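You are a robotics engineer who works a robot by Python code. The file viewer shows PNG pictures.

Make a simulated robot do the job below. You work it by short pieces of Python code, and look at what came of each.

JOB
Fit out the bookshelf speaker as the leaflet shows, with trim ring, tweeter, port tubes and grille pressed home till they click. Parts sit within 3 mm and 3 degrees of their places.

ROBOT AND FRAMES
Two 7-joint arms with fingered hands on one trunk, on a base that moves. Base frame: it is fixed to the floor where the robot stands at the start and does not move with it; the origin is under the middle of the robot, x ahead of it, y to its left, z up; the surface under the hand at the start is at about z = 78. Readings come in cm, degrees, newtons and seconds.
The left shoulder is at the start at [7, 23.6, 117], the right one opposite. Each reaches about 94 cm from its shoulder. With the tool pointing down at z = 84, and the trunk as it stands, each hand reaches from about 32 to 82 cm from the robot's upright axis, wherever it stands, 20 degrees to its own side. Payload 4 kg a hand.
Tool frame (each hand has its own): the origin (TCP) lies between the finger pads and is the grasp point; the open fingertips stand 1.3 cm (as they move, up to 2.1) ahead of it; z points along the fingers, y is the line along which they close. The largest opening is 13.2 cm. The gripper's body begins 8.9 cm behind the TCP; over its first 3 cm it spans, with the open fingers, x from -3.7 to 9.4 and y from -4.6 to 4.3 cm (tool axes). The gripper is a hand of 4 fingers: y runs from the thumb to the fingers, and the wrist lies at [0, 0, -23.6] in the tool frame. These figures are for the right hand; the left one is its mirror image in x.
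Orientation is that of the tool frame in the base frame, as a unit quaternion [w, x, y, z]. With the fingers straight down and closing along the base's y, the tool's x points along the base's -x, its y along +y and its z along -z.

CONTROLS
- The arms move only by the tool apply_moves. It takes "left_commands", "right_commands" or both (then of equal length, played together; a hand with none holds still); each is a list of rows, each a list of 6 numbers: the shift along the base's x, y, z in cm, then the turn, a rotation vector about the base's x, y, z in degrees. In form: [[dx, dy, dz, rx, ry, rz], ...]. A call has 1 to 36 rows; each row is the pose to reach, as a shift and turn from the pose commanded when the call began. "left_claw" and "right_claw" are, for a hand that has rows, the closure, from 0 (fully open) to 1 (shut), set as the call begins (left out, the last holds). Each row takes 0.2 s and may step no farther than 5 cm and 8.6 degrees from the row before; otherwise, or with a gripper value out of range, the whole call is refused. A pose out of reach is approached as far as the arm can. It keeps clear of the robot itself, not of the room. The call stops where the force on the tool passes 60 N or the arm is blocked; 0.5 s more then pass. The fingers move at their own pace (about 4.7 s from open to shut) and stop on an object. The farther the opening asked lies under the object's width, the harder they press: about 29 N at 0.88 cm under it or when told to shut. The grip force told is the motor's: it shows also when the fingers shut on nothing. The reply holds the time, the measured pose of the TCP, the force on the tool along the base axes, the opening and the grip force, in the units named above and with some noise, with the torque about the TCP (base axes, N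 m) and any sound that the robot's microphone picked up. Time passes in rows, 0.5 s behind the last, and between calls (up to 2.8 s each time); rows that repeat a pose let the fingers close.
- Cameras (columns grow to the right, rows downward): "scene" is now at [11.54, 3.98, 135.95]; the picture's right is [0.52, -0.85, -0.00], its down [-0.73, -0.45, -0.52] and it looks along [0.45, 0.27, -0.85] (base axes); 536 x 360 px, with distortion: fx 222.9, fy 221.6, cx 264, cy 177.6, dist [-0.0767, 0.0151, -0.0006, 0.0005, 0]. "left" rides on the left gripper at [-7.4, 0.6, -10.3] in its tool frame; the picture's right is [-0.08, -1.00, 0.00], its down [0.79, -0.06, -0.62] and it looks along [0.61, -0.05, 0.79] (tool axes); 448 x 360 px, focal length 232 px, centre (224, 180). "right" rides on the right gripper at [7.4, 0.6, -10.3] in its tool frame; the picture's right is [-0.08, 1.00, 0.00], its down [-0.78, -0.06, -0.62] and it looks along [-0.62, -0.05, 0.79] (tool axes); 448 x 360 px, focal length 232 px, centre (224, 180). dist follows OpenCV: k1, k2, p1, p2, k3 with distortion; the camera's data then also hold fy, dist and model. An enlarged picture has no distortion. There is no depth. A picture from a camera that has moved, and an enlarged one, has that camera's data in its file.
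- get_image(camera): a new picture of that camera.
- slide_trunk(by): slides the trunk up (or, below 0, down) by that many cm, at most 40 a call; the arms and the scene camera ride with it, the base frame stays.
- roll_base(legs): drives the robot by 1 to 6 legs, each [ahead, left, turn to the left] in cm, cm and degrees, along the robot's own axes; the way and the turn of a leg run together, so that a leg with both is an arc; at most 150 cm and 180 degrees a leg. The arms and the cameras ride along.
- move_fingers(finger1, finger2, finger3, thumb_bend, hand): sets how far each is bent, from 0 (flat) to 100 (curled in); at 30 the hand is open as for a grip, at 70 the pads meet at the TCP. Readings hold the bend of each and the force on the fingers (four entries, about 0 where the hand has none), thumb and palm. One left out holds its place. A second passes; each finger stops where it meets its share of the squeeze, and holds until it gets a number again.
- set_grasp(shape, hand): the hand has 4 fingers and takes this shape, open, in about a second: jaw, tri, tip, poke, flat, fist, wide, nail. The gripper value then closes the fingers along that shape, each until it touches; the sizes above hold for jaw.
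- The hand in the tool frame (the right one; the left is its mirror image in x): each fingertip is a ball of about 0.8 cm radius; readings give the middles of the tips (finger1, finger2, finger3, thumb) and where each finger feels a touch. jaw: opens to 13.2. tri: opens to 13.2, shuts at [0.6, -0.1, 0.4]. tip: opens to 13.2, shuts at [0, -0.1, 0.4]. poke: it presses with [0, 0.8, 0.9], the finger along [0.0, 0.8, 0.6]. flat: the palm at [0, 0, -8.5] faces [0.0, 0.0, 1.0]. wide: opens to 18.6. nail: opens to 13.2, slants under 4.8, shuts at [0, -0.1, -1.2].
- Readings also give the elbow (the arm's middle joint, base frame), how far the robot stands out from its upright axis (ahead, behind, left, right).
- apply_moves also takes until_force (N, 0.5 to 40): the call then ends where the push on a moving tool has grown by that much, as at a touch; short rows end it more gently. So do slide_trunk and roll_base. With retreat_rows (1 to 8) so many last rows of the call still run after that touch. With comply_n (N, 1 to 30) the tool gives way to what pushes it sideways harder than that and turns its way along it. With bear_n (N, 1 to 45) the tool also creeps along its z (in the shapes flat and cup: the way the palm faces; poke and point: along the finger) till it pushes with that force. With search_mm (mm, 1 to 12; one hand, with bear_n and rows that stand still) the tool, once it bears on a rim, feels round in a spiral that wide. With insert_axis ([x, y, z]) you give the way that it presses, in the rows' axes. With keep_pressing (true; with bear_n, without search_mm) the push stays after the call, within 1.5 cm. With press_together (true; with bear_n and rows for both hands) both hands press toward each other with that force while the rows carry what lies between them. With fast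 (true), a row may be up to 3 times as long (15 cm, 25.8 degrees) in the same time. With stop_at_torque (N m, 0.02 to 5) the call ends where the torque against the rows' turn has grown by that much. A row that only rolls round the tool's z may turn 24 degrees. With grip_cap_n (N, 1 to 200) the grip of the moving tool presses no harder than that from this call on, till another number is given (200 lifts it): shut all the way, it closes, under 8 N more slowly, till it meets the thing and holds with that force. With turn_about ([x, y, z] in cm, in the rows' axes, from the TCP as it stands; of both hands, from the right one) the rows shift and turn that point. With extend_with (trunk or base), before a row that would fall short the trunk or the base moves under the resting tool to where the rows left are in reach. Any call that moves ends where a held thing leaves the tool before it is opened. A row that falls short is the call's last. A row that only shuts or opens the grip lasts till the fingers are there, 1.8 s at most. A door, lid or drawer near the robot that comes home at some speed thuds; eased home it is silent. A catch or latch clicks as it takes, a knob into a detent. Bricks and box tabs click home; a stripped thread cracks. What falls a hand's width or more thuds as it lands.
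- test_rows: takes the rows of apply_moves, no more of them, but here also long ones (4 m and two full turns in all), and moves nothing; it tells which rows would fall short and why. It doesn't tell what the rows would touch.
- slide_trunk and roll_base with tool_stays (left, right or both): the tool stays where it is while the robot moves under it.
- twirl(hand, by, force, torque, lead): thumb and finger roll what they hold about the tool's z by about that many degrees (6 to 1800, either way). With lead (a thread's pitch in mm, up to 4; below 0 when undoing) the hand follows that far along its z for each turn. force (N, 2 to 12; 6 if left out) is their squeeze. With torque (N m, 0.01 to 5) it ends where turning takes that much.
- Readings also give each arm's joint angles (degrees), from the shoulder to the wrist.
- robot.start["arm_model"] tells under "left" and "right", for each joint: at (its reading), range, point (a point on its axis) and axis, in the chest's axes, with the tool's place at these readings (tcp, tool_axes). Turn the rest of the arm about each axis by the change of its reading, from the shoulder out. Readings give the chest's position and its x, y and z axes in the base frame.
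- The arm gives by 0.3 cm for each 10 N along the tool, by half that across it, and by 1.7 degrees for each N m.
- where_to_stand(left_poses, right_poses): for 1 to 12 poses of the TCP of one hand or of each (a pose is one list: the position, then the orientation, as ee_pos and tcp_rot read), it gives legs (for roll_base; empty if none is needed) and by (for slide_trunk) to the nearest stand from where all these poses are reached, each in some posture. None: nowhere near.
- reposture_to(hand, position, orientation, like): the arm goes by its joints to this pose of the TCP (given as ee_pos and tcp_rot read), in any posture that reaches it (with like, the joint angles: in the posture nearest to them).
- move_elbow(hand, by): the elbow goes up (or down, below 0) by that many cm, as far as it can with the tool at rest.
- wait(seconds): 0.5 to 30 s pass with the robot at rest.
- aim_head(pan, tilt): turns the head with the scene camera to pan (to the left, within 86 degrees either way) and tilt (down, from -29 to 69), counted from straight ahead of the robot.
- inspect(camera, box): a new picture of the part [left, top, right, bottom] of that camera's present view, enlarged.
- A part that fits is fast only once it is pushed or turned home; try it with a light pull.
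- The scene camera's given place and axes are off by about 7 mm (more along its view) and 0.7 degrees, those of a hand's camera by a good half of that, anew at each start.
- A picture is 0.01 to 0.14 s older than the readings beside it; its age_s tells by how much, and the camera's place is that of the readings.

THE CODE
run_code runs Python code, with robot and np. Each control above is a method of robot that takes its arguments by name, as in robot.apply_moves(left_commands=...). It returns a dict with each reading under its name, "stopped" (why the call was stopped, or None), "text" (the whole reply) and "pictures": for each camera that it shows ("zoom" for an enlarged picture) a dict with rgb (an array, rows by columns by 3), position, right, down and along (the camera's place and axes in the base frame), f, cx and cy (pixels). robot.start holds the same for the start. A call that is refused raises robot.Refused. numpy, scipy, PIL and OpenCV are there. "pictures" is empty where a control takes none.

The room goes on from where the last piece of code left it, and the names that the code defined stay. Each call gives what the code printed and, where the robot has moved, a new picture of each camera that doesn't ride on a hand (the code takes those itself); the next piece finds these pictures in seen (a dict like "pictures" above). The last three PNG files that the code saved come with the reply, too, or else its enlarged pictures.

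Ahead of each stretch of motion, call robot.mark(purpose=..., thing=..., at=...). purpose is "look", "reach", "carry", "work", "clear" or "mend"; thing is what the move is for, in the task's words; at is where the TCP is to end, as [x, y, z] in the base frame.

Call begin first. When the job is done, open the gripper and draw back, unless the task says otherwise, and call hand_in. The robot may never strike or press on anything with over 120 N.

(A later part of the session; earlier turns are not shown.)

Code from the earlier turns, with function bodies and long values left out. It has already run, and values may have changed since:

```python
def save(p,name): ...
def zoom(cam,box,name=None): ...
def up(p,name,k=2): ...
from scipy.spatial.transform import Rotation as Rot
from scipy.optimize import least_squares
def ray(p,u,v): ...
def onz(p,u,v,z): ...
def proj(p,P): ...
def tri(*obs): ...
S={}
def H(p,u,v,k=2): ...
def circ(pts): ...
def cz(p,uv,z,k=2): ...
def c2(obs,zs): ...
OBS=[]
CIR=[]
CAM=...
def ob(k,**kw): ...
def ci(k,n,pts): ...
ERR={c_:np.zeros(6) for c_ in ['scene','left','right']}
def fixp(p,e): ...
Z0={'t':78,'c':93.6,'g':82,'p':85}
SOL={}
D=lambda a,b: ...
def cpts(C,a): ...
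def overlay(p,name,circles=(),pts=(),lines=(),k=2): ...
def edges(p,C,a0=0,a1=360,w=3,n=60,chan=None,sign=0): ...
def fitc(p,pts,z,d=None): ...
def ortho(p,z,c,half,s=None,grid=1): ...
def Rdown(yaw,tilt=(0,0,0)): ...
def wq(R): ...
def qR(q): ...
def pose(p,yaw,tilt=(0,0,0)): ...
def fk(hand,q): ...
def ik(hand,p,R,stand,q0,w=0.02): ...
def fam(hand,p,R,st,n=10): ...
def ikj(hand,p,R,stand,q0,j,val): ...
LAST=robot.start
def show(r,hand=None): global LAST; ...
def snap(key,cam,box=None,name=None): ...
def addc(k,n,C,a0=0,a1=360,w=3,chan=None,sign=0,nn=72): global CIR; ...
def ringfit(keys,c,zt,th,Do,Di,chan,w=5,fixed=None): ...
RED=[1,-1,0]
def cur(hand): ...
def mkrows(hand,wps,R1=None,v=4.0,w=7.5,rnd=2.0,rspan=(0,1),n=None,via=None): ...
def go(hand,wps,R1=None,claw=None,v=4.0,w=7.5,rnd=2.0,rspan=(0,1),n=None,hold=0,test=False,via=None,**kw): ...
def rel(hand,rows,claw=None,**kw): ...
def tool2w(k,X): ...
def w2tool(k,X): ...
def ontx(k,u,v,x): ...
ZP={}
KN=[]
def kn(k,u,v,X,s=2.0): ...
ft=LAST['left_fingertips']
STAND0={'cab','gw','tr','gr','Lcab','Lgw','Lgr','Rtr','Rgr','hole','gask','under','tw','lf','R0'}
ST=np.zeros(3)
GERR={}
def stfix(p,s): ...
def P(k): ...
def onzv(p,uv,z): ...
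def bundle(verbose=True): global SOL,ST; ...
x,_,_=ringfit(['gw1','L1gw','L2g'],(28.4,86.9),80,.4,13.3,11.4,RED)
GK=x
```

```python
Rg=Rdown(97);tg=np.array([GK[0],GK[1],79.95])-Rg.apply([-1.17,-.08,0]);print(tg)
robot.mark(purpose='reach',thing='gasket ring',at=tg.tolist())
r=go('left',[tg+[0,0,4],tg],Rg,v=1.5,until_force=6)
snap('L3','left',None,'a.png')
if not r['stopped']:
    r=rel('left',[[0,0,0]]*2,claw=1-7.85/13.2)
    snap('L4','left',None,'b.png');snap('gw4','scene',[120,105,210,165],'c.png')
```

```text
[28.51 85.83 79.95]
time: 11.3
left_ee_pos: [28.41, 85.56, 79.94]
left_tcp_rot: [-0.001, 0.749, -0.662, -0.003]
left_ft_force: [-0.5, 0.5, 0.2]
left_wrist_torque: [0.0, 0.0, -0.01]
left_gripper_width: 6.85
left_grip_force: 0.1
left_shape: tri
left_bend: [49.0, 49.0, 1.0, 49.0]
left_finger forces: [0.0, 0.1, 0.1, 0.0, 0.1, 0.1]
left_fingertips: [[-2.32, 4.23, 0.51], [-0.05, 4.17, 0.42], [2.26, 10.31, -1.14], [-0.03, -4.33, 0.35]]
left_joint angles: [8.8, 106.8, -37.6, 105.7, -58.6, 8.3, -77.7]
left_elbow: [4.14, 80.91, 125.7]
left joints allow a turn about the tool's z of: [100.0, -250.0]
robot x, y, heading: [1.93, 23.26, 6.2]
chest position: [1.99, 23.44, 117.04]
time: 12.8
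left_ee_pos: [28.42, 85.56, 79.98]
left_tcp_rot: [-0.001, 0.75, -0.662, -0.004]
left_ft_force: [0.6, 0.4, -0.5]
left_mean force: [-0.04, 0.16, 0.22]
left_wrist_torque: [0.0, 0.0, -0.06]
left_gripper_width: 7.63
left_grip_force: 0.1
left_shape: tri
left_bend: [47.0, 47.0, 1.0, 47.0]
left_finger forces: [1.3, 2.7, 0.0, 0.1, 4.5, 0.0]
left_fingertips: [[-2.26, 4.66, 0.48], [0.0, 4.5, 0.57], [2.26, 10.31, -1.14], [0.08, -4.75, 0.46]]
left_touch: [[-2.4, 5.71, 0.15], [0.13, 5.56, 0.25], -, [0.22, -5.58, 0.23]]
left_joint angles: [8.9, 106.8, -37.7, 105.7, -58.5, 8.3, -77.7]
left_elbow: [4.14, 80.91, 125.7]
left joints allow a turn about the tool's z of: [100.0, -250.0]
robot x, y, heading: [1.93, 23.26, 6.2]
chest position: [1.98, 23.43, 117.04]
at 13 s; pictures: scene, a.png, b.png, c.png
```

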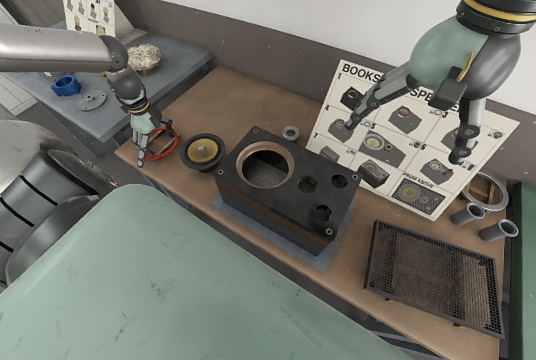

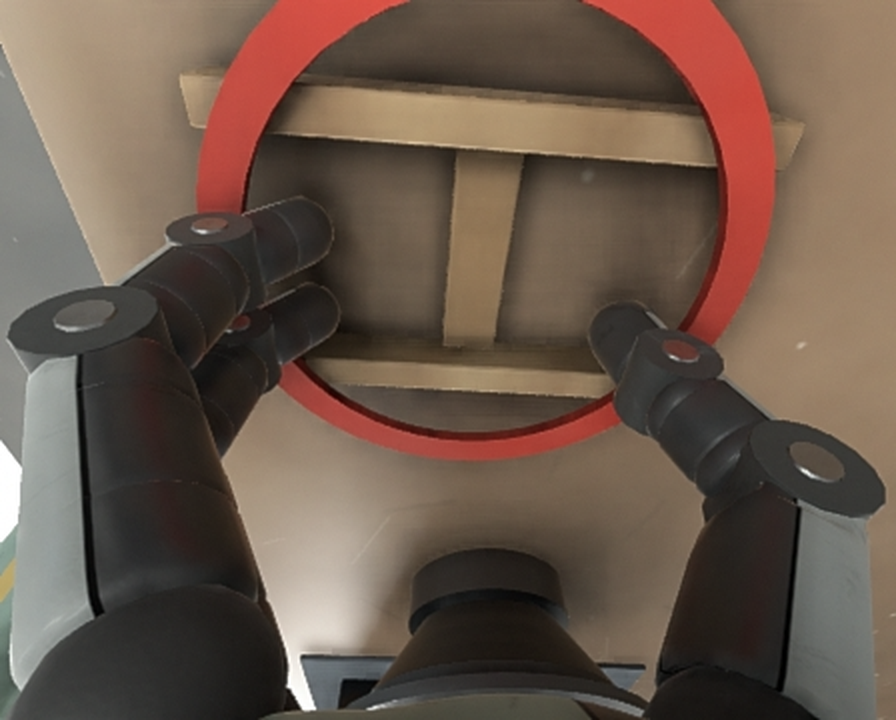

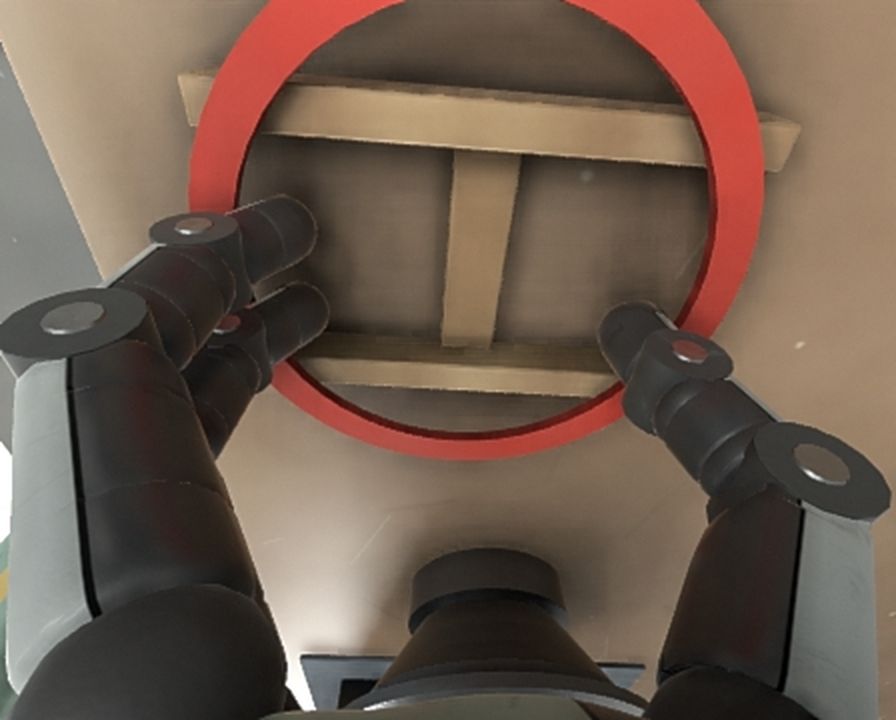

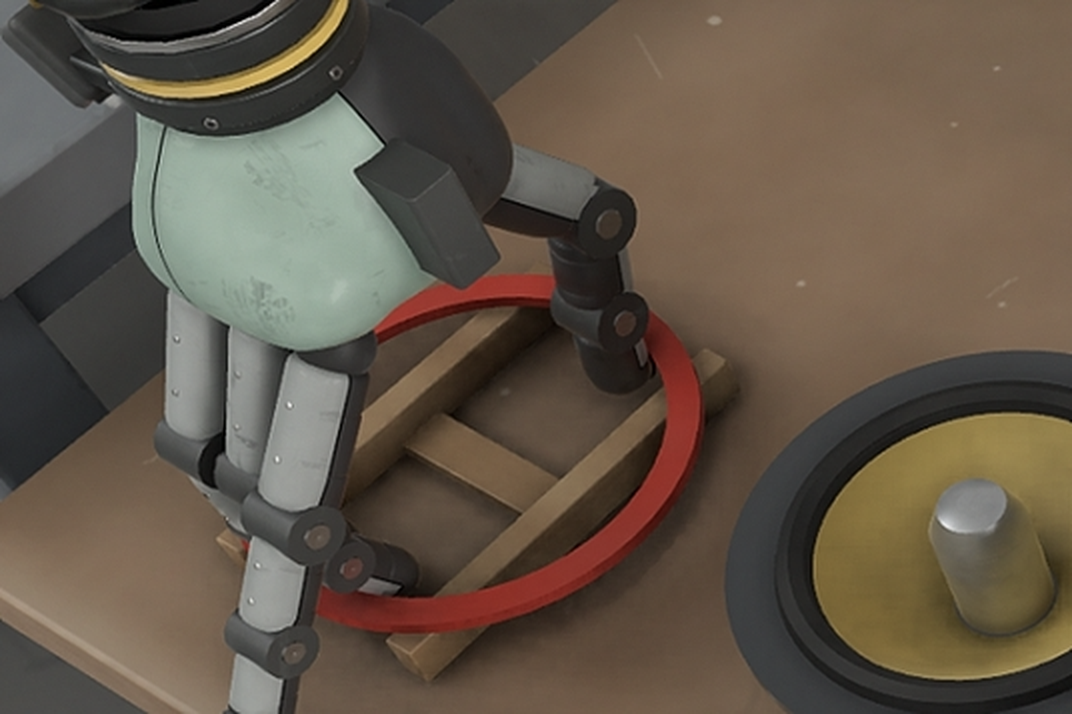

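```python
robot.mark(purpose='carry',thing='gasket ring',at=[36.55,45.8,92.5])
p,_=cur('left')
r=go('left',[p+[0,0,4]],v=1.5)
snap('L5','left',None,'a.png')
for k in ['L4','L5']:
    c0=tool2w(k,[-1.3,0,.2]);x,e,n=ringfit([k],c0[:2],c0[2],.4,13.48,11.56,RED,fixed=[3,4,5]);print(k,x,e,n,w2tool(k,x[:3]))
```

```text
time: 14.1
left_ee_pos: [28.34, 85.85, 83.91]
left_tcp_rot: [-0.001, 0.75, -0.662, -0.004]
left_ft_force: [0.0, 0.5, -0.4]
left_wrist_torque: [-0.03, -0.01, 0.03]
left_gripper_width: 7.86
left_grip_force: 0.0
left_shape: tri
left_bend: [46.0, 47.0, 1.0, 46.0]
left_finger forces: [1.8, 3.5, 0.0, 0.1, 5.1, 0.0]
left_fingertips: [[-2.35, 4.67, 0.49], [0.0, 4.66, 0.49], [2.26, 10.31, -1.14], [0.05, -4.85, 0.31]]
left_touch: [[-2.68, 5.52, 0.78], [0.35, 5.42, 0.62], -, [0.52, -5.68, 0.44]]
left_joint angles: [11.2, 111.1, -36.6, 107.5, -60.7, 12.2, -76.9]
left_elbow: [3.07, 80.17, 127.62]
left joints allow a turn about the tool's z of: [100.0, -250.0]
robot x, y, heading: [1.93, 23.26, 6.2]
chest position: [1.98, 23.42, 117.04]
L4 [28.21 86.78 79.83  0.4  13.48 11.56] 0.009 67 [-1.24  0.05  0.15]
L5 [28.43 86.89 83.58  0.4  13.48 11.56] 0.019 71 [-1.02 -0.22  0.34]
at 14 s; pictures: scene, a.png
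```

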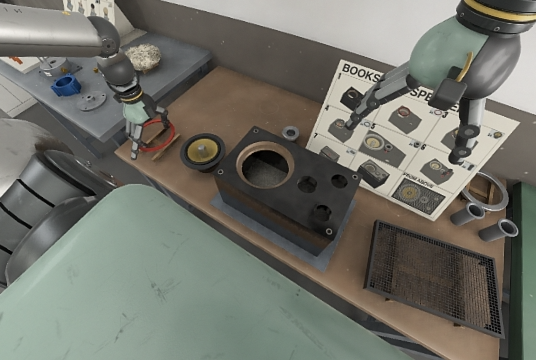

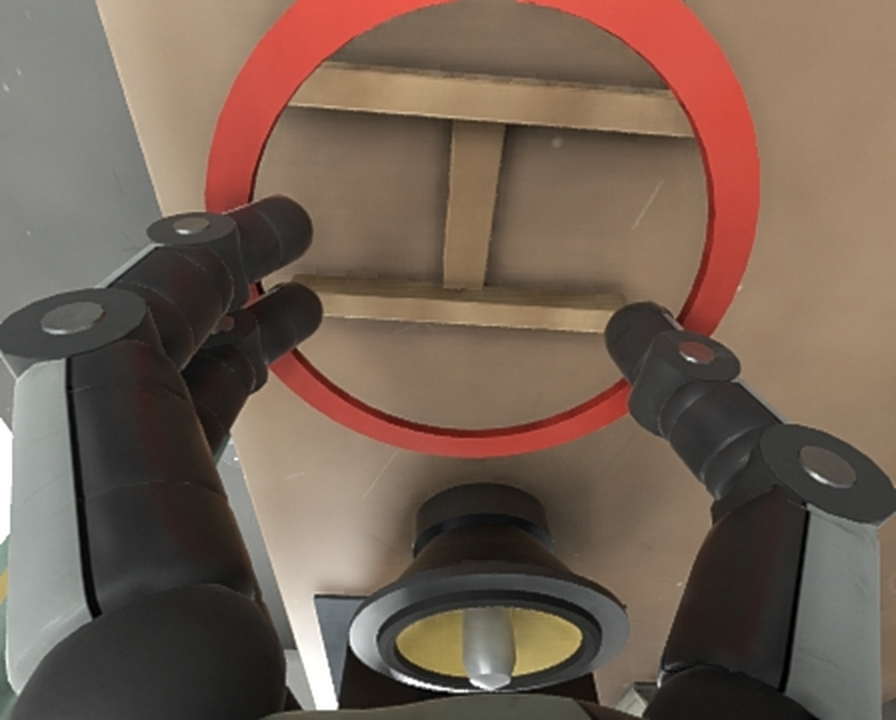

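```python
def ringfit3(keys,c,nrm,th,Do,Di,chan,w=6):
    # tilted ring: centre of top face c, normal nrm
    x=np.r_[c,nrm[0]/nrm[2],nrm[1]/nrm[2]]
    def loc(p,x):
        n=np.array([x[3],x[4],1]);n/=np.linalg.norm(n);ax=np.cross(n,[0,0,1]);R=Rot.from_rotvec(ax*(np.arcsin(np.linalg.norm(ax))/max(np.linalg.norm(ax),1e-9)))
        q=dict(p);q['position']=R.apply(p['position']-x[:3])
        for a in('right','down','along'): q[a]=R.apply(p[a])
        return q
    PP={k:P(k) for k in keys}
    for it in range(4):
        E=[]
        for k in keys:
            p=loc(PP[k],x);az=np.degrees(np.arctan2(-p['position'][1],-p['position'][0]));dist=np.hypot(*p['position'][:2])
            for outer in (1,0):
                Dm=Do if outer else Di;half=np.degrees(np.arccos(min(1,Dm/2/dist)))
                for far in (1,0):
                    top=(outer==far);C=np.array([0,0,0 if top else -th,Dm]);a=az if far else az+180;hw=(180-half if far else half)-8
                    if hw<5: continue
                    e=edges(p,C,a-hw,a+hw,w if it<2 else 2.5,int(hw/2.5),chan,-1 if outer else 1)
                    if len(e): E.append((k,e,top,outer))
        def f(x):
            r=[];L={k:loc(PP[k],x) for k in keys}
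            for k,e,top,outer in E:
                X=onzv(L[k],e,0 if top else -th);r+=list(np.linalg.norm(X[:,:2],axis=1)-(Do if outer else Di)/2)
            return np.array(r)
        s=least_squares(f,x,loss='cauchy',f_scale=.04);x=s.x
    return x,round(float(np.median(np.abs(s.fun))),3),len(s.fun)
rr=robot.get_image(camera='left');print(rr['text'][:900])
snap('L6','left');snap('gw6','scene',[120,100,195,150],'a.png');snap('L6z','left',[60,70,200,182],'b.png')
c0=tool2w('L6',[-1.1,0,.3])
for ks in (['L5'],['L6'],['L6','gw6']):
    x,e,n=ringfit3(ks,c0,[0,0,1],.4,13.48,11.56,RED);print(ks,x[:3],np.degrees(x[3:]),e,n,w2tool('L6',x[:3]))
```

```text
taken
['L5'] [28.35 86.84 83.5 ] [-0.95  0.34] 0.017 101 [-0.98 -0.13  0.42]
['L6'] [28.35 86.84 83.49] [-0.94  0.38] 0.016 98 [-0.98 -0.13  0.42]
['L6', 'gw6'] [28.31 86.85 83.48] [-1.55  0.44] 0.011 173 [-0.99 -0.09  0.43]
at 14 s; pictures: a.png, b.png
```

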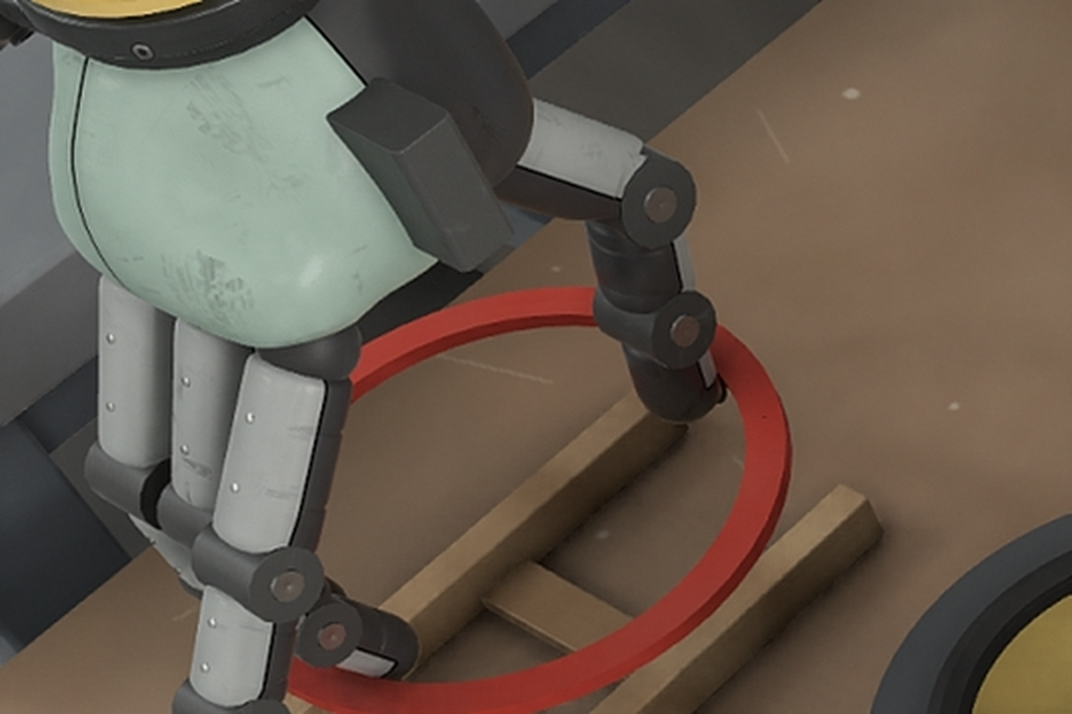

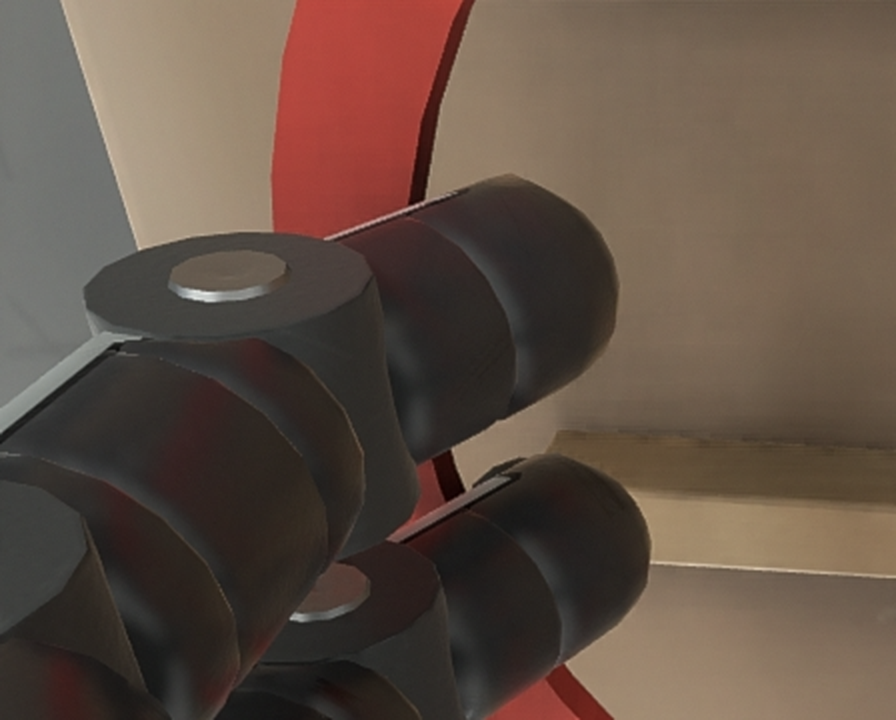

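```python
p,_=cur('left')
r=go('left',[p+[0,0,5]],v=2.5)
snap('L7','left');x,e,n=ringfit3(['L7'],tool2w('L7',[-1,-.1,.42]),[0,0,1],.4,13.48,11.56,RED);gt=w2tool('L7',x[:3]);print(gt,np.degrees(x[3:]),e,n)
if abs(gt[2]-.42)<.06 and r['left_finger forces'][4]>3:
    tg=np.array([SOL['cW'][0],SOL['cW'][1],96.5])-Rg.apply([gt[0],gt[1],0]);p,_=cur('left')
    r=go('left',[[p[0]+1,p[1]-3,99.5],[tg[0],tg[1]+1,99.5],tg],Rg,v=3.2,rnd=2)
    snap('L8','left',None,'a.png');snap('h8','scene',[215,115,320,195],'b.png')
```

```text
time: 15.1
left_ee_pos: [28.31, 85.64, 88.87]
left_tcp_rot: [-0.002, 0.75, -0.662, -0.003]
left_ft_force: [0.6, 0.3, 0.0]
left_wrist_torque: [0.04, 0.01, 0.02]
left_gripper_width: 7.9
left_grip_force: 0.1
left_shape: tri
left_bend: [46.0, 47.0, 1.0, 46.0]
left_finger forces: [1.8, 4.1, 0.1, 0.0, 6.0, 0.0]
left_fingertips: [[-2.35, 4.67, 0.49], [0.0, 4.66, 0.49], [2.26, 10.31, -1.14], [0.02, -4.9, 0.4]]
left_touch: [[-2.73, 5.44, 0.82], [0.36, 5.44, 0.79], -, [0.57, -5.76, 0.61]]
left_joint angles: [13.9, 116.2, -34.5, 109.3, -63.8, 17.4, -76.6]
left_elbow: [1.71, 79.14, 131.19]
left joints allow a turn about the tool's z of: [100.0, -250.0]
robot x, y, heading: [1.93, 23.26, 6.2]
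chest position: [1.97, 23.4, 117.04]
[-1.19 -0.15  0.42] [-1.03 -0.52] 0.017 103
time: 19.8
left_ee_pos: [36.7, 45.91, 96.4]
left_tcp_rot: [0.001, 0.747, -0.665, 0.001]
left_ft_force: [0.4, 0.0, -0.3]
left_wrist_torque: [-0.02, 0.03, 0.0]
left_gripper_width: 8.0
left_grip_force: 0.0
left_shape: tri
left_bend: [46.0, 46.0, 1.0, 45.0]
left_finger forces: [2.6, 6.3, 0.0, 0.1, 8.8, 0.1]
left_fingertips: [[-2.35, 4.67, 0.49], [0.0, 4.66, 0.49], [2.26, 10.31, -1.14], [0.02, -4.9, 0.4]]
left_touch: [[-2.82, 5.34, 0.71], [0.42, 5.37, 0.72], -, [0.48, -5.64, 0.58]]
left_joint angles: [-39.7, 138.7, 55.1, 138.8, -63.7, 24.7, 2.5]
left_elbow: [23.13, 70.42, 137.21]
left joints allow a turn about the tool's z of: [170.0, -170.0]
robot x, y, heading: [1.93, 23.26, 6.2]
chest position: [1.99, 23.27, 117.05]
at 20 s; pictures: scene, a.png, b.png
```

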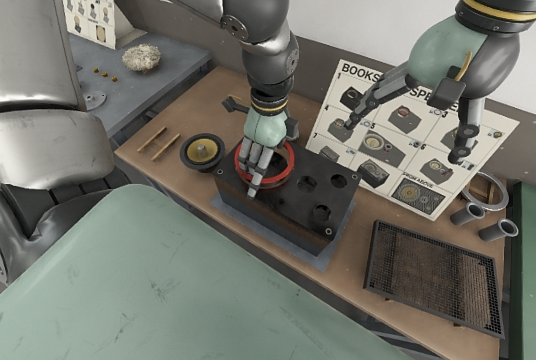

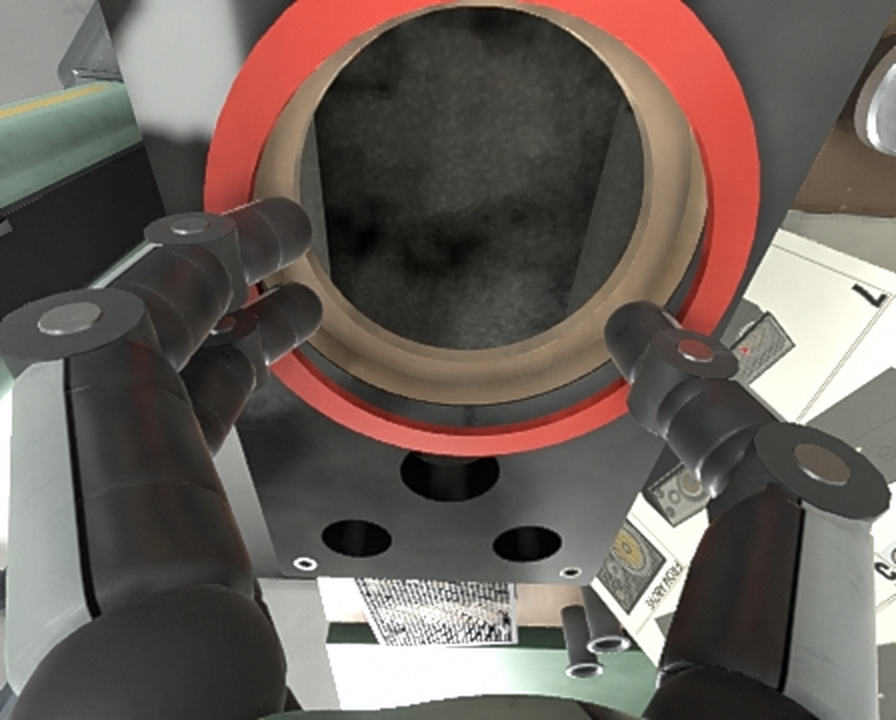

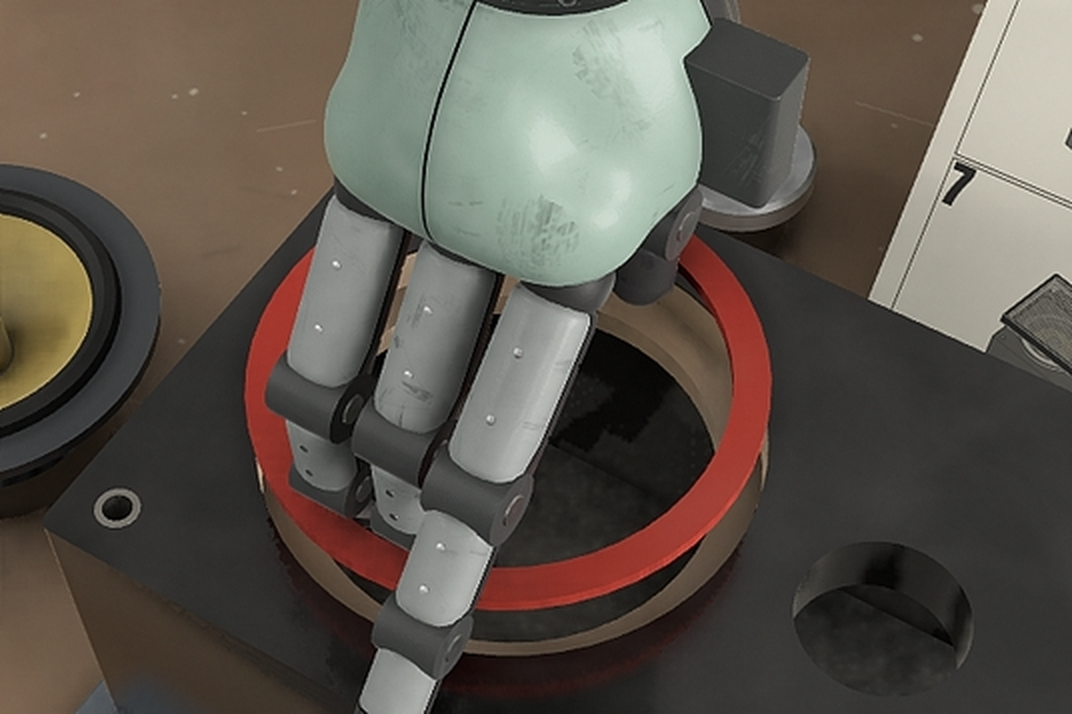

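```python
snap('L8z','left',[110,0,370,230]);snap('L8s','left',[130,185,310,330],'c.png')
ob('L8',cNR=(305,564),cFR=(571,573));ob('h8',cNL=(117,508))
addc('L8z','cW',SOL['cW'],225,345,w=5,chan=[1,0,-1],sign=-1,nn=30)
bundle()
x,e,n=ringfit3(['L8z','h8'],tool2w('L8',[-1.1,-.1,.42]),[0,0,1],.4,13.48,11.56,RED);print(x[:3],np.degrees(x[3:]),e,n,w2tool('L8',x[:3]))
x1,e,n=ringfit3(['L8z'],tool2w('L8',[-1.1,-.1,.42]),[0,0,1],.4,13.48,11.56,RED);print(x1[:3],np.degrees(x1[3:]),e,n)
C=SOL['cW']
# bore's lower edge
for z in [91.0,91.2,91.4]:
    out=[]
    for k,a0,a1 in [('L8z',150,400),('hole1',-50,130),('L1cab',200,340)]:
        p=P(k);e=edges(p,np.array([C[0],C[1],91.2,11.5]),a0,a1,7,40,[1,0,0],1);out.append(fitc(p,e,z)[0])
    print(out)
overlay(P('L8z'),'a.png',circles=[C,[x[0],x[1],x[2],13.48],[C[0],C[1],92.0,11.5],[C[0],C[1],92.0,13.69]])
```

```text
L8z cW [36.19 46.45 93.26 12.8 ] 4
  cres gw xwf 1.15
  cres Lgw xwf 0.87
cost 100.5 {'scene': array([ 0.29,  0.04, -0.59, -0.16, -0.9 , -1.04]), 'left': array([-0.43,  0.32,  0.46,  0.06, -0.18,  0.32]), 'right': array([-0.72, -0.17,  0.  , -0.24,  0.09, -0.04])} {'t': 77.95, 'c': 93.25, 'g': 82.36, 'p': 85.24} [-0.07 -0.17 -0.06]
cFL [43.07 55.43 93.25]
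cFR [46.43 28.44 93.25]
cNL [28.08 53.46 93.25]
cNR [31.44 26.57 93.25]
gFL [46.85 17.86 82.36]
gFR [ 55.68 -10.43  82.36]
gNL [30.11 12.7  82.36]
gNR [ 38.89 -15.63  82.36]
xNLb [30.1  12.7  80.17]
xleaf [58.9   3.79 78.59]
xplug [33.33 68.38 86.02]
xs1 [22.42 83.17 79.22]
xs2 [21.55 90.11 79.26]
xs3 [35.25 84.72 79.3 ]
cW [36.47 46.9  93.25 13.7 ]
pL [63.78 -1.62 85.24  4.86]
pR [64.1  -9.78 85.24  4.86]
xwf [33.35 68.32 84.6  13.51]
[36.38 46.97 95.96] [-1.85  0.04] 0.02 164 [-1.1   0.2   0.43]
[36.45 47.01 95.98] [-0.85  0.22] 0.006 100
[array([36.53, 46.88, 91.  , 11.59]), array([36.55, 46.95, 91.  , 11.51]), array([36.31, 47.14, 91.  , 12.16])]
[array([36.5 , 46.96, 91.2 , 11.45]), array([36.44, 46.87, 91.2 , 11.46]), array([36.33, 47.27, 91.2 , 12.09])]
[array([36.48, 47.03, 91.4 , 11.3 ]), array([36.34, 46.78, 91.4 , 11.41]), array([36.35, 47.39, 91.4 , 12.03])]
at 20 s; pictures: c.png, a.png
```

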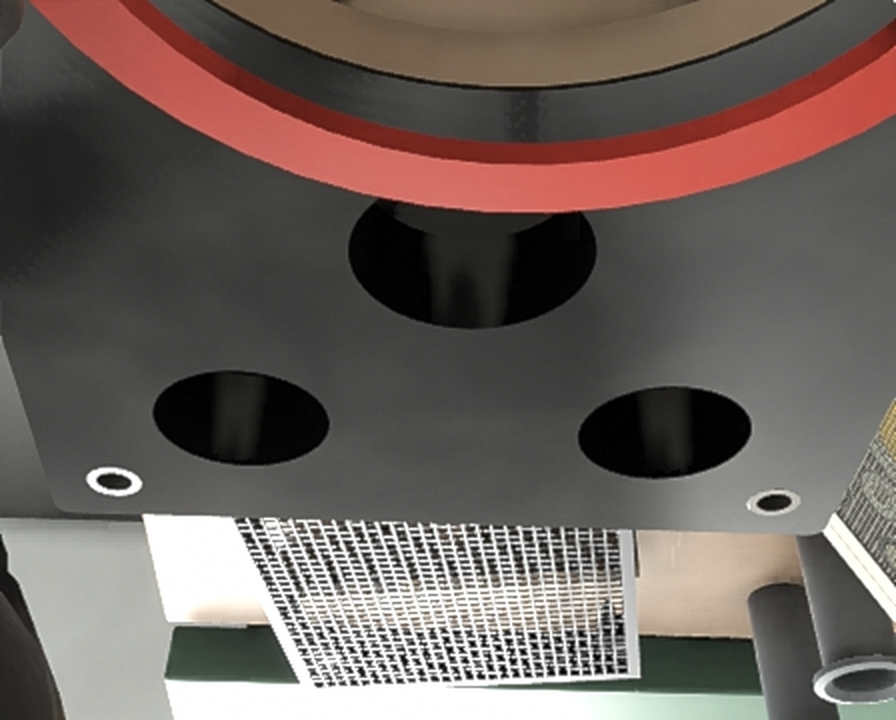

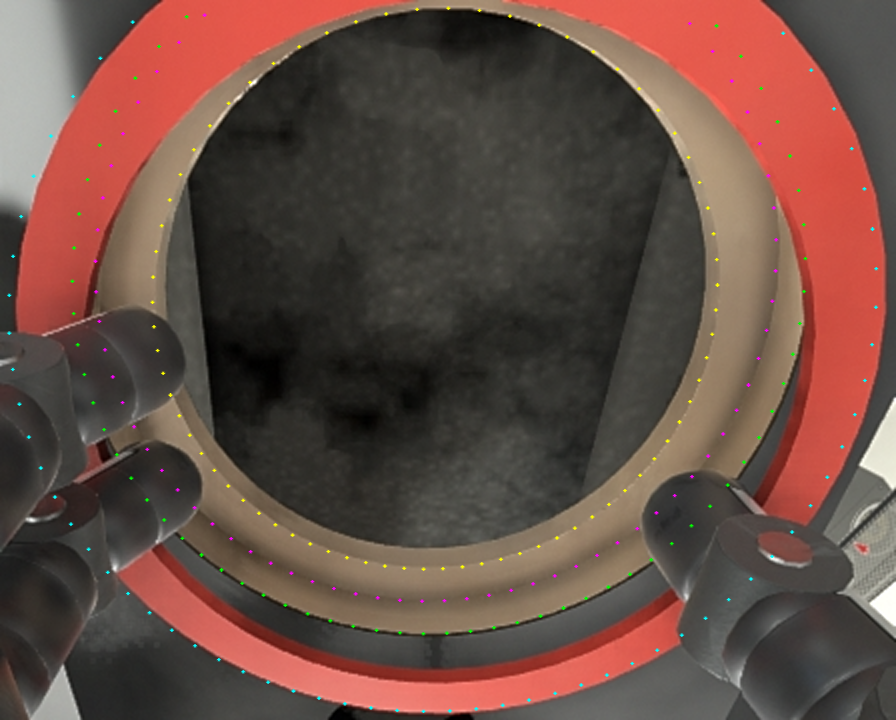

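```python
CIR[:]=[o for o in CIR if not(o[0]=='L8z' and o[1]=='cW') and o[1]!='xwf' or (o[1]=='xwf' and o[0] in('L1gw','gw1'))]
r=rel('left',[[.01,-.04,-.5],[.02,-.08,-1.2],[.02,-.1,-1.7],[.02,-.1,-1.9]])
def chk(k):
    p=snap(k,'left',[90,0,400,249])
    x1,e,n=ringfit3([k],tool2w(k,[-1.1,.1,.42]),[0,0,1],.4,13.48,11.56,RED)
    ee=edges(p,np.array([36.5,46.9,91.1,11.5]),150,400,7,40,[1,0,0],1);hc=fitc(p,ee,91.1)[0]
    print('gasket',x1[:3],np.degrees(x1[3:]),e,n,'bore',hc);return x1,hc
x1,hc=chk('L9');up(S['L9'],'a.png')
```

```text
time: 21.1
left_ee_pos: [36.55, 45.74, 94.59]
left_tcp_rot: [0.001, 0.747, -0.665, 0.001]
left_ft_force: [0.0, -0.4, 0.1]
left_wrist_torque: [0.0, 0.01, 0.0]
left_gripper_width: 8.05
left_grip_force: 0.1
left_shape: tri
left_bend: [46.0, 46.0, 1.0, 46.0]
left_finger forces: [2.3, 6.5, 0.0, 0.1, 8.6, 0.1]
left_fingertips: [[-2.33, 4.8, 0.49], [0.0, 4.66, 0.49], [2.26, 10.31, -1.14], [0.04, -4.74, 0.38]]
left_touch: [[-2.83, 5.46, 0.81], [0.6, 5.48, 0.84], -, [0.48, -5.73, 0.48]]
left_joint angles: [-42.0, 139.5, 53.8, 139.0, -62.3, 21.3, 3.1]
left_elbow: [24.1, 69.64, 136.63]
left joints allow a turn about the tool's z of: [170.0, -170.0]
robot x, y, heading: [1.93, 23.26, 6.2]
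chest position: [1.99, 23.26, 117.05]
gasket [36.46 46.82 94.14] [-1.06  0.75] 0.006 100 bore [36.53 46.88 91.1  11.5 ]
at 21 s; pictures: scene, a.png
```

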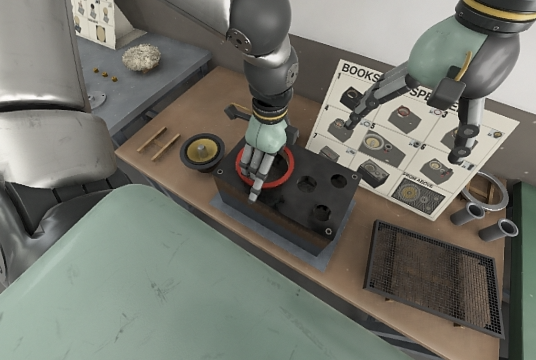

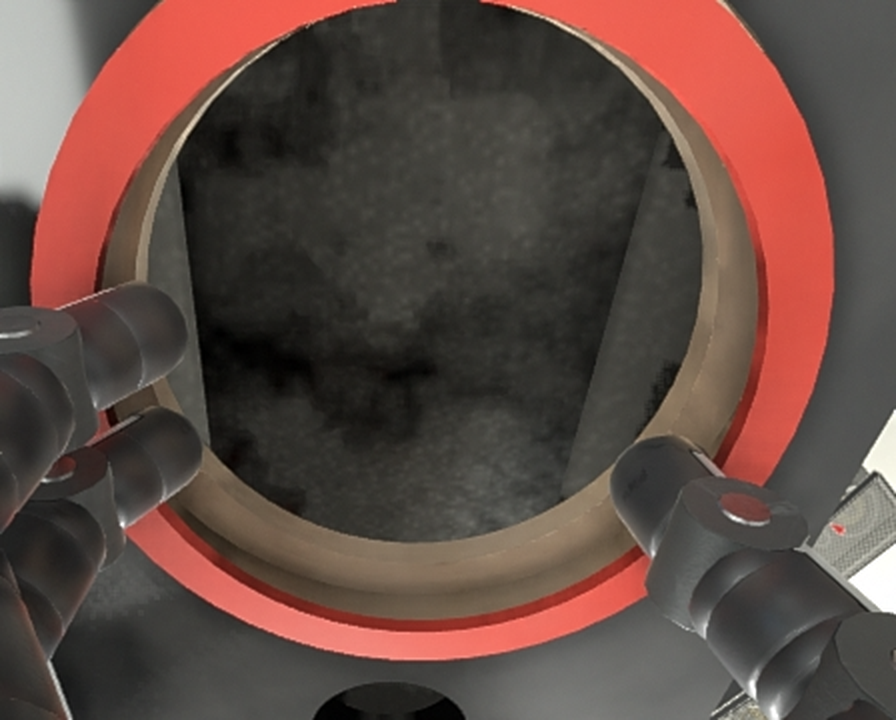

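```python
r=rel('left',[[.06,.07,-.2],[.08,.09,-.45],[.08,.09,-.75],[.08,.09,-1.05],[.08,.09,-1.35],[.08,.09,-1.6],[.08,.09,-1.75]],until_force=3)
x1,hc=chk('L10');up(S['L10'],'a.png');snap('h10','scene',[222,128,318,198],'b.png');
```

```text
time: 23.4
left_ee_pos: [36.75, 45.88, 92.96]
left_tcp_rot: [0.001, 0.747, -0.665, 0.001]
left_ft_force: [0.1, -0.3, 0.0]
left_wrist_torque: [0.03, 0.04, 0.01]
left_gripper_width: 7.84
left_grip_force: 0.0
left_shape: tri
left_bend: [46.0, 46.0, 1.0, 45.0]
left_finger forces: [2.0, 7.0, 0.0, 0.0, 9.0, 0.0]
left_fingertips: [[-2.27, 4.68, 0.48], [0.0, 4.66, 0.49], [2.26, 10.31, -1.14], [-0.01, -4.92, 0.26]]
left_touch: [[-2.71, 5.53, 0.74], [0.55, 5.39, 0.8], -, [0.52, -5.67, 0.52]]
left_joint angles: [-44.2, 140.2, 52.4, 138.9, -61.2, 18.4, 3.0]
left_elbow: [24.99, 69.74, 135.92]
left joints allow a turn about the tool's z of: [170.0, -170.0]
robot x, y, heading: [1.93, 23.26, 6.2]
chest position: [1.98, 23.25, 117.05]
stopped in row 7 (left hand): the force on the tool changed by as much as was asked; the commanded pose now lies on the row's line, as far along as the tool got
gasket [36.57 46.89 92.6 ] [-1.21 -0.45] 0.007 99 bore [36.5  46.89 91.1  11.56]
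at 23 s; pictures: scene, a.png, b.png
```

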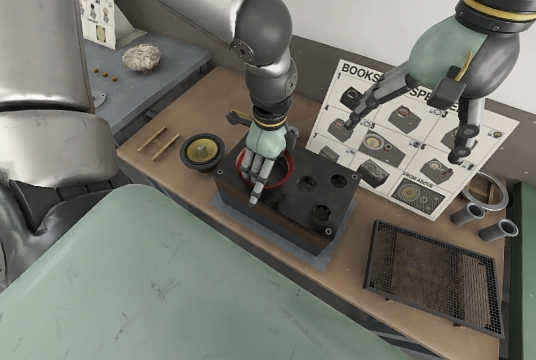

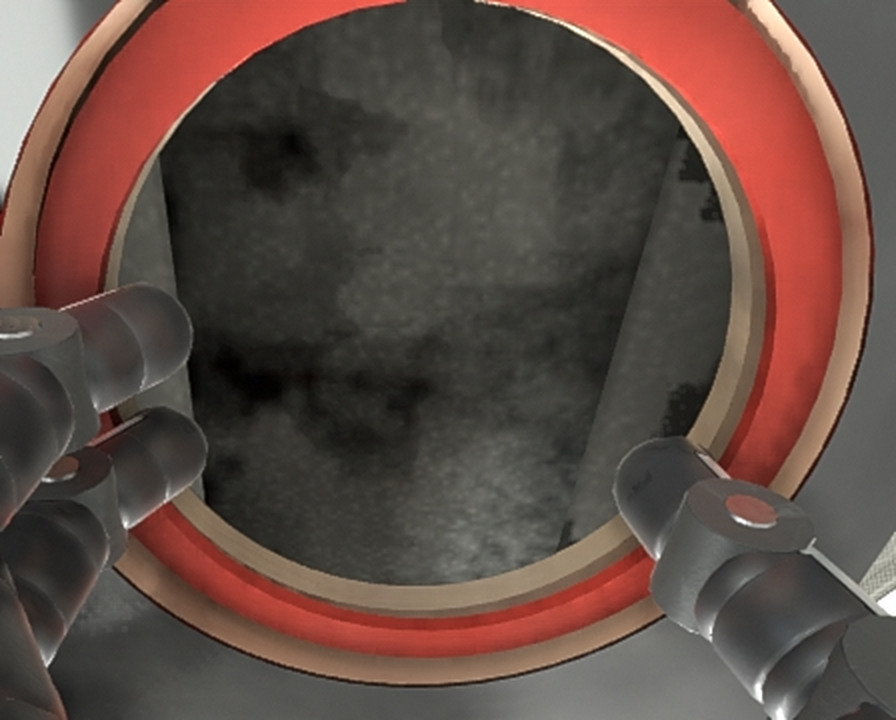

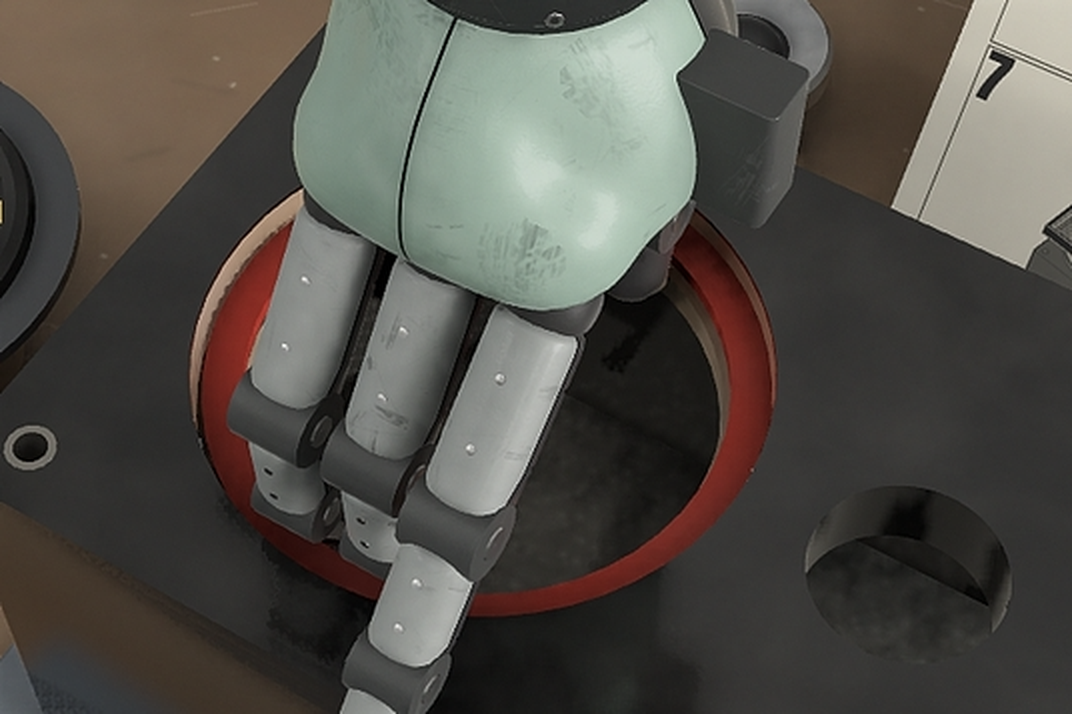

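```python
W=SOL['xwf'];pw=P('L2w');pg=P('gw1')
def zat(p,u,v,c,r_,near=True):
    o,d=ray(*H(p,u,v));a=d[:2]@d[:2];b=2*d[:2]@(o[:2]-c[:2]);cc=(o[:2]-c[:2])@(o[:2]-c[:2])-r_**2
    t=(-b+(-1 if near else 1)*np.sqrt(max(0,b*b-4*a*cc)))/2/a;return round((o+d*t)[2],2)
def sil(p,u,v,c):
    o,d=ray(*H(p,u,v));t=-(d[:2]@(o[:2]-c[:2]))/(d[:2]@d[:2]);X=o+d*t;return np.array([np.linalg.norm(X[:2]-c[:2]),X[2]])
print('plug shoulder',sil(pw,371,540,W),sil(pw,522,540,W),'base',zat(pg,800,457,W,1.3),'magnet',sil(pw,240,200,W),sil(pw,625,190,W),'flange bottom',zat(pw,450,229,W,6.75),zat(pw,450,254,W,6.75))
robot.mark(purpose='clear',thing='gasket ring',at=[36.7,45.9,98])
r=rel('left',[[0,0,0]],claw=1-5.5/13.2)
robot.mark(purpose='reach',thing='woofer',at=[33.34,68.35,91])
r=go('left',[[36.7,46,98.5],[33.34,68.35,98.5],[33.34,68.35,91]],Rg,rnd=1.8)
snap('h11','scene',[222,132,312,192],'a.png')
print(ringfit3(['h11'],[36.5,46.9,92.4],[0,0,1],.4,13.48,11.56,RED))
```

```text
plug shoulder [ 1.27 85.37] [ 1.29 85.46] base 82.17 magnet [ 3.91 78.35] [ 4.05 78.57] flange bottom 84.14 84.59
time: 24.9
left_ee_pos: [36.75, 45.89, 92.95]
left_tcp_rot: [0.001, 0.747, -0.665, 0.001]
left_ft_force: [-0.5, -0.2, 0.1]
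left_mean force: [0.1, 0.05, 0.1]
left_wrist_torque: [0.02, 0.0, -0.01]
left_gripper_width: 5.43
left_grip_force: 0.0
left_shape: tri
left_bend: [53.0, 54.0, 5.0, 54.0]
left_finger forces: [0.0, 0.0, 0.0, 0.1, 0.0, 0.1]
left_fingertips: [[-2.3, 3.49, 0.58], [-0.02, 3.58, 0.52], [2.31, 9.78, -0.8], [0.02, -3.68, 0.25]]
left_joint angles: [-44.1, 140.2, 52.4, 139.0, -61.2, 18.3, 3.0]
left_elbow: [24.99, 69.74, 135.92]
left joints allow a turn about the tool's z of: [170.0, -170.0]
robot x, y, heading: [1.93, 23.26, 6.2]
chest position: [1.99, 23.25, 117.05]
time: 27.8
left_ee_pos: [33.32, 68.25, 90.92]
left_tcp_rot: [0.001, 0.749, -0.662, 0.0]
left_ft_force: [0.1, -0.2, 0.0]
left_wrist_torque: [-0.01, 0.0, -0.01]
left_gripper_width: 5.5
left_grip_force: 0.0
left_shape: tri
left_bend: [53.0, 54.0, 7.0, 53.0]
left_finger forces: [0.1, 0.1, 0.1, 0.1, 0.1, 0.0]
left_fingertips: [[-2.29, 3.55, 0.49], [-0.02, 3.58, 0.52], [2.33, 9.53, -0.59], [0.02, -3.68, 0.25]]
left_joint angles: [-7.7, 117.7, 0.5, 131.0, -65.5, 15.2, -42.6]
left_elbow: [8.42, 78.5, 132.59]
left joints allow a turn about the tool's z of: [130.0, -210.0]
robot x, y, heading: [1.93, 23.26, 6.2]
chest position: [1.99, 23.38, 117.11]
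(array([36.49, 46.83, 92.47, -0.  , -0.  ]), 0.006, 102)
at 28 s; pictures: scene, a.png
```

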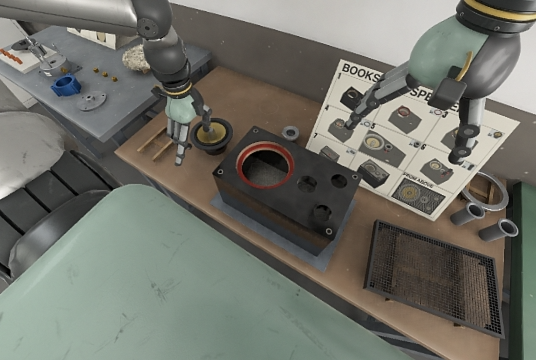

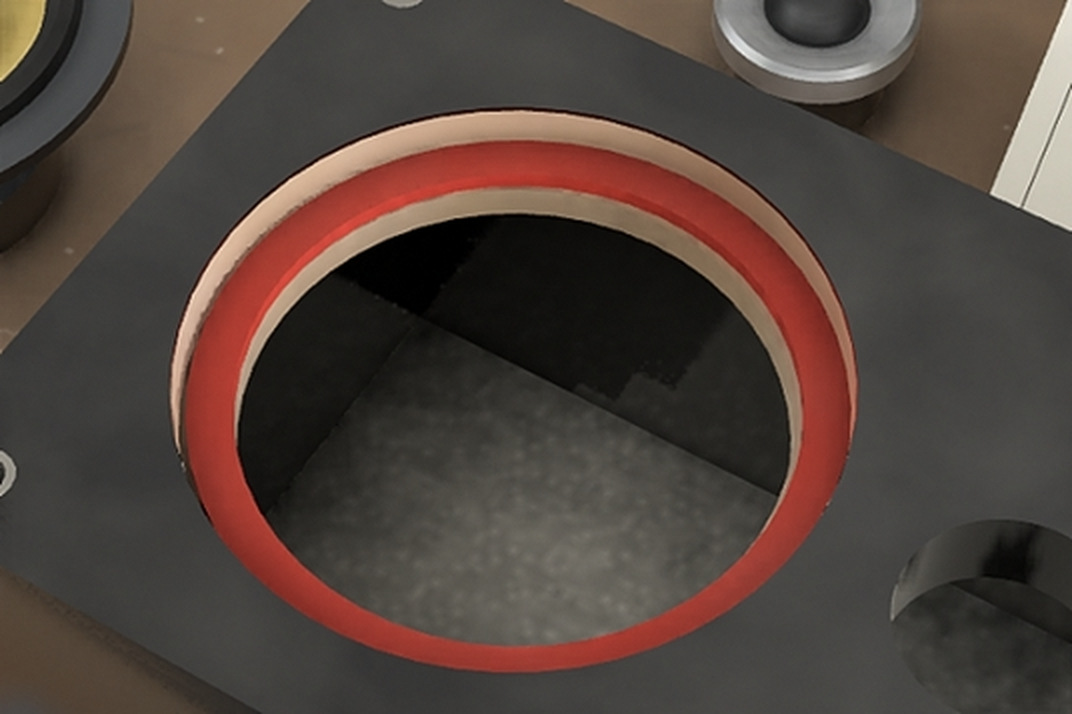

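```python
p=snap('L12','left',[110,0,370,210],'a.png')
e=edges(p,W,0,360,5,72,[1,0,-1],1);C,e2=fitc(p,e,84.6);print(C,len(e2),W)
e=edges(p,np.array([W[0],W[1],84.7,8.9]),0,360,6,72,[1,0,-1],-1);print([fitc(p,e,z)[0] for z in(84.6,84.8)])
if np.linalg.norm(C[:2]-W[:2])<.25:
    tg=np.array([(C[0]+W[0])/2,(C[1]+W[1])/2,84.8])-Rg.apply([-.05,-.05,0])
    robot.mark(purpose='reach',thing='woofer',at=tg.tolist())
    r=go('left',[tg+[0,0,3],tg],Rg,v=1.2,claw=1-3.6/13.2,until_force=5)
    snap('L13','left',None,'b.png');snap('w13','scene',[165,115,245,175],'c.png')
```

```text
[-17.66  45.98  84.6   98.5 ] 2 [33.35 68.32 84.6  13.51]
[array([33.62, 67.95, 84.6 ,  9.17]), array([33.59, 68.04, 84.8 ,  9.06])]
at 28 s; pictures: a.png
```

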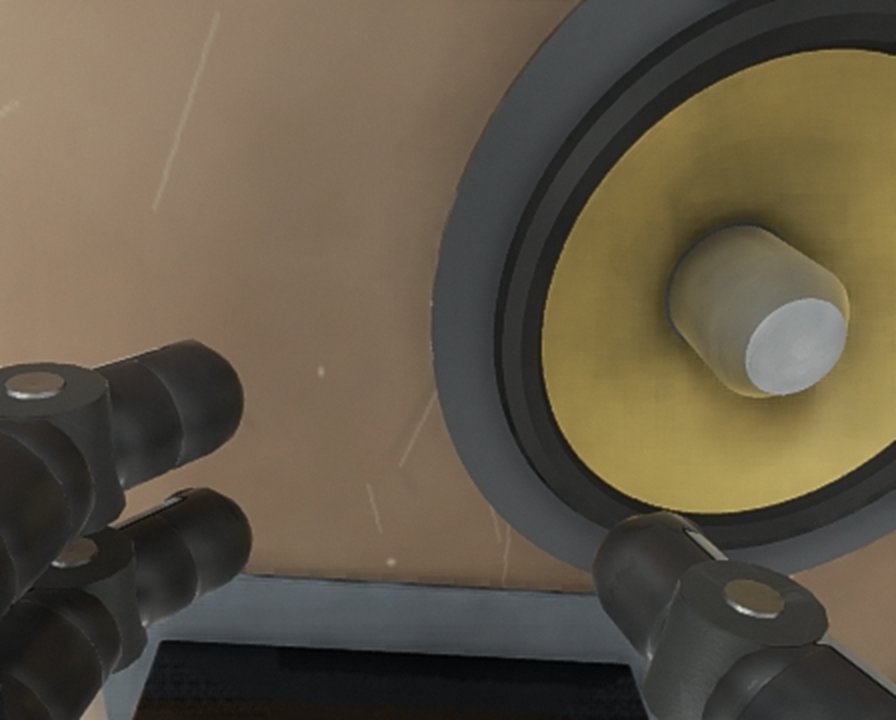

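```python
print(onz(*H(P('L12'),797,347),86.03))
snap('L12f','left',None,'a.png');snap('w12','scene',[160,95,265,175],'b.png')
p=snap('all12','scene',[190,100,530,340])
overlay(p,'c.png',circles=[SOL['cW'],SOL['pL'],SOL['pR']],pts=[SOL[n] for n in['cFL','cFR','cNL','cNR','gFL','gFR','gNL','gNR']])
c0=onz(*H(P('L12'),797,347),86.03);p=snap('L12z','left',[215,0,448,187])
e=edges(p,np.array([c0[0],c0[1],84.6,13.5]),0,360,5,72,[1,0,-1],1);W,e2=fitc(p,e,84.6);print(W,len(e2))
```

```text
[39.86 71.17 86.03]
[39.76 71.2  84.6  13.5 ] 43
at 28 s; pictures: a.png, b.png, c.png
```

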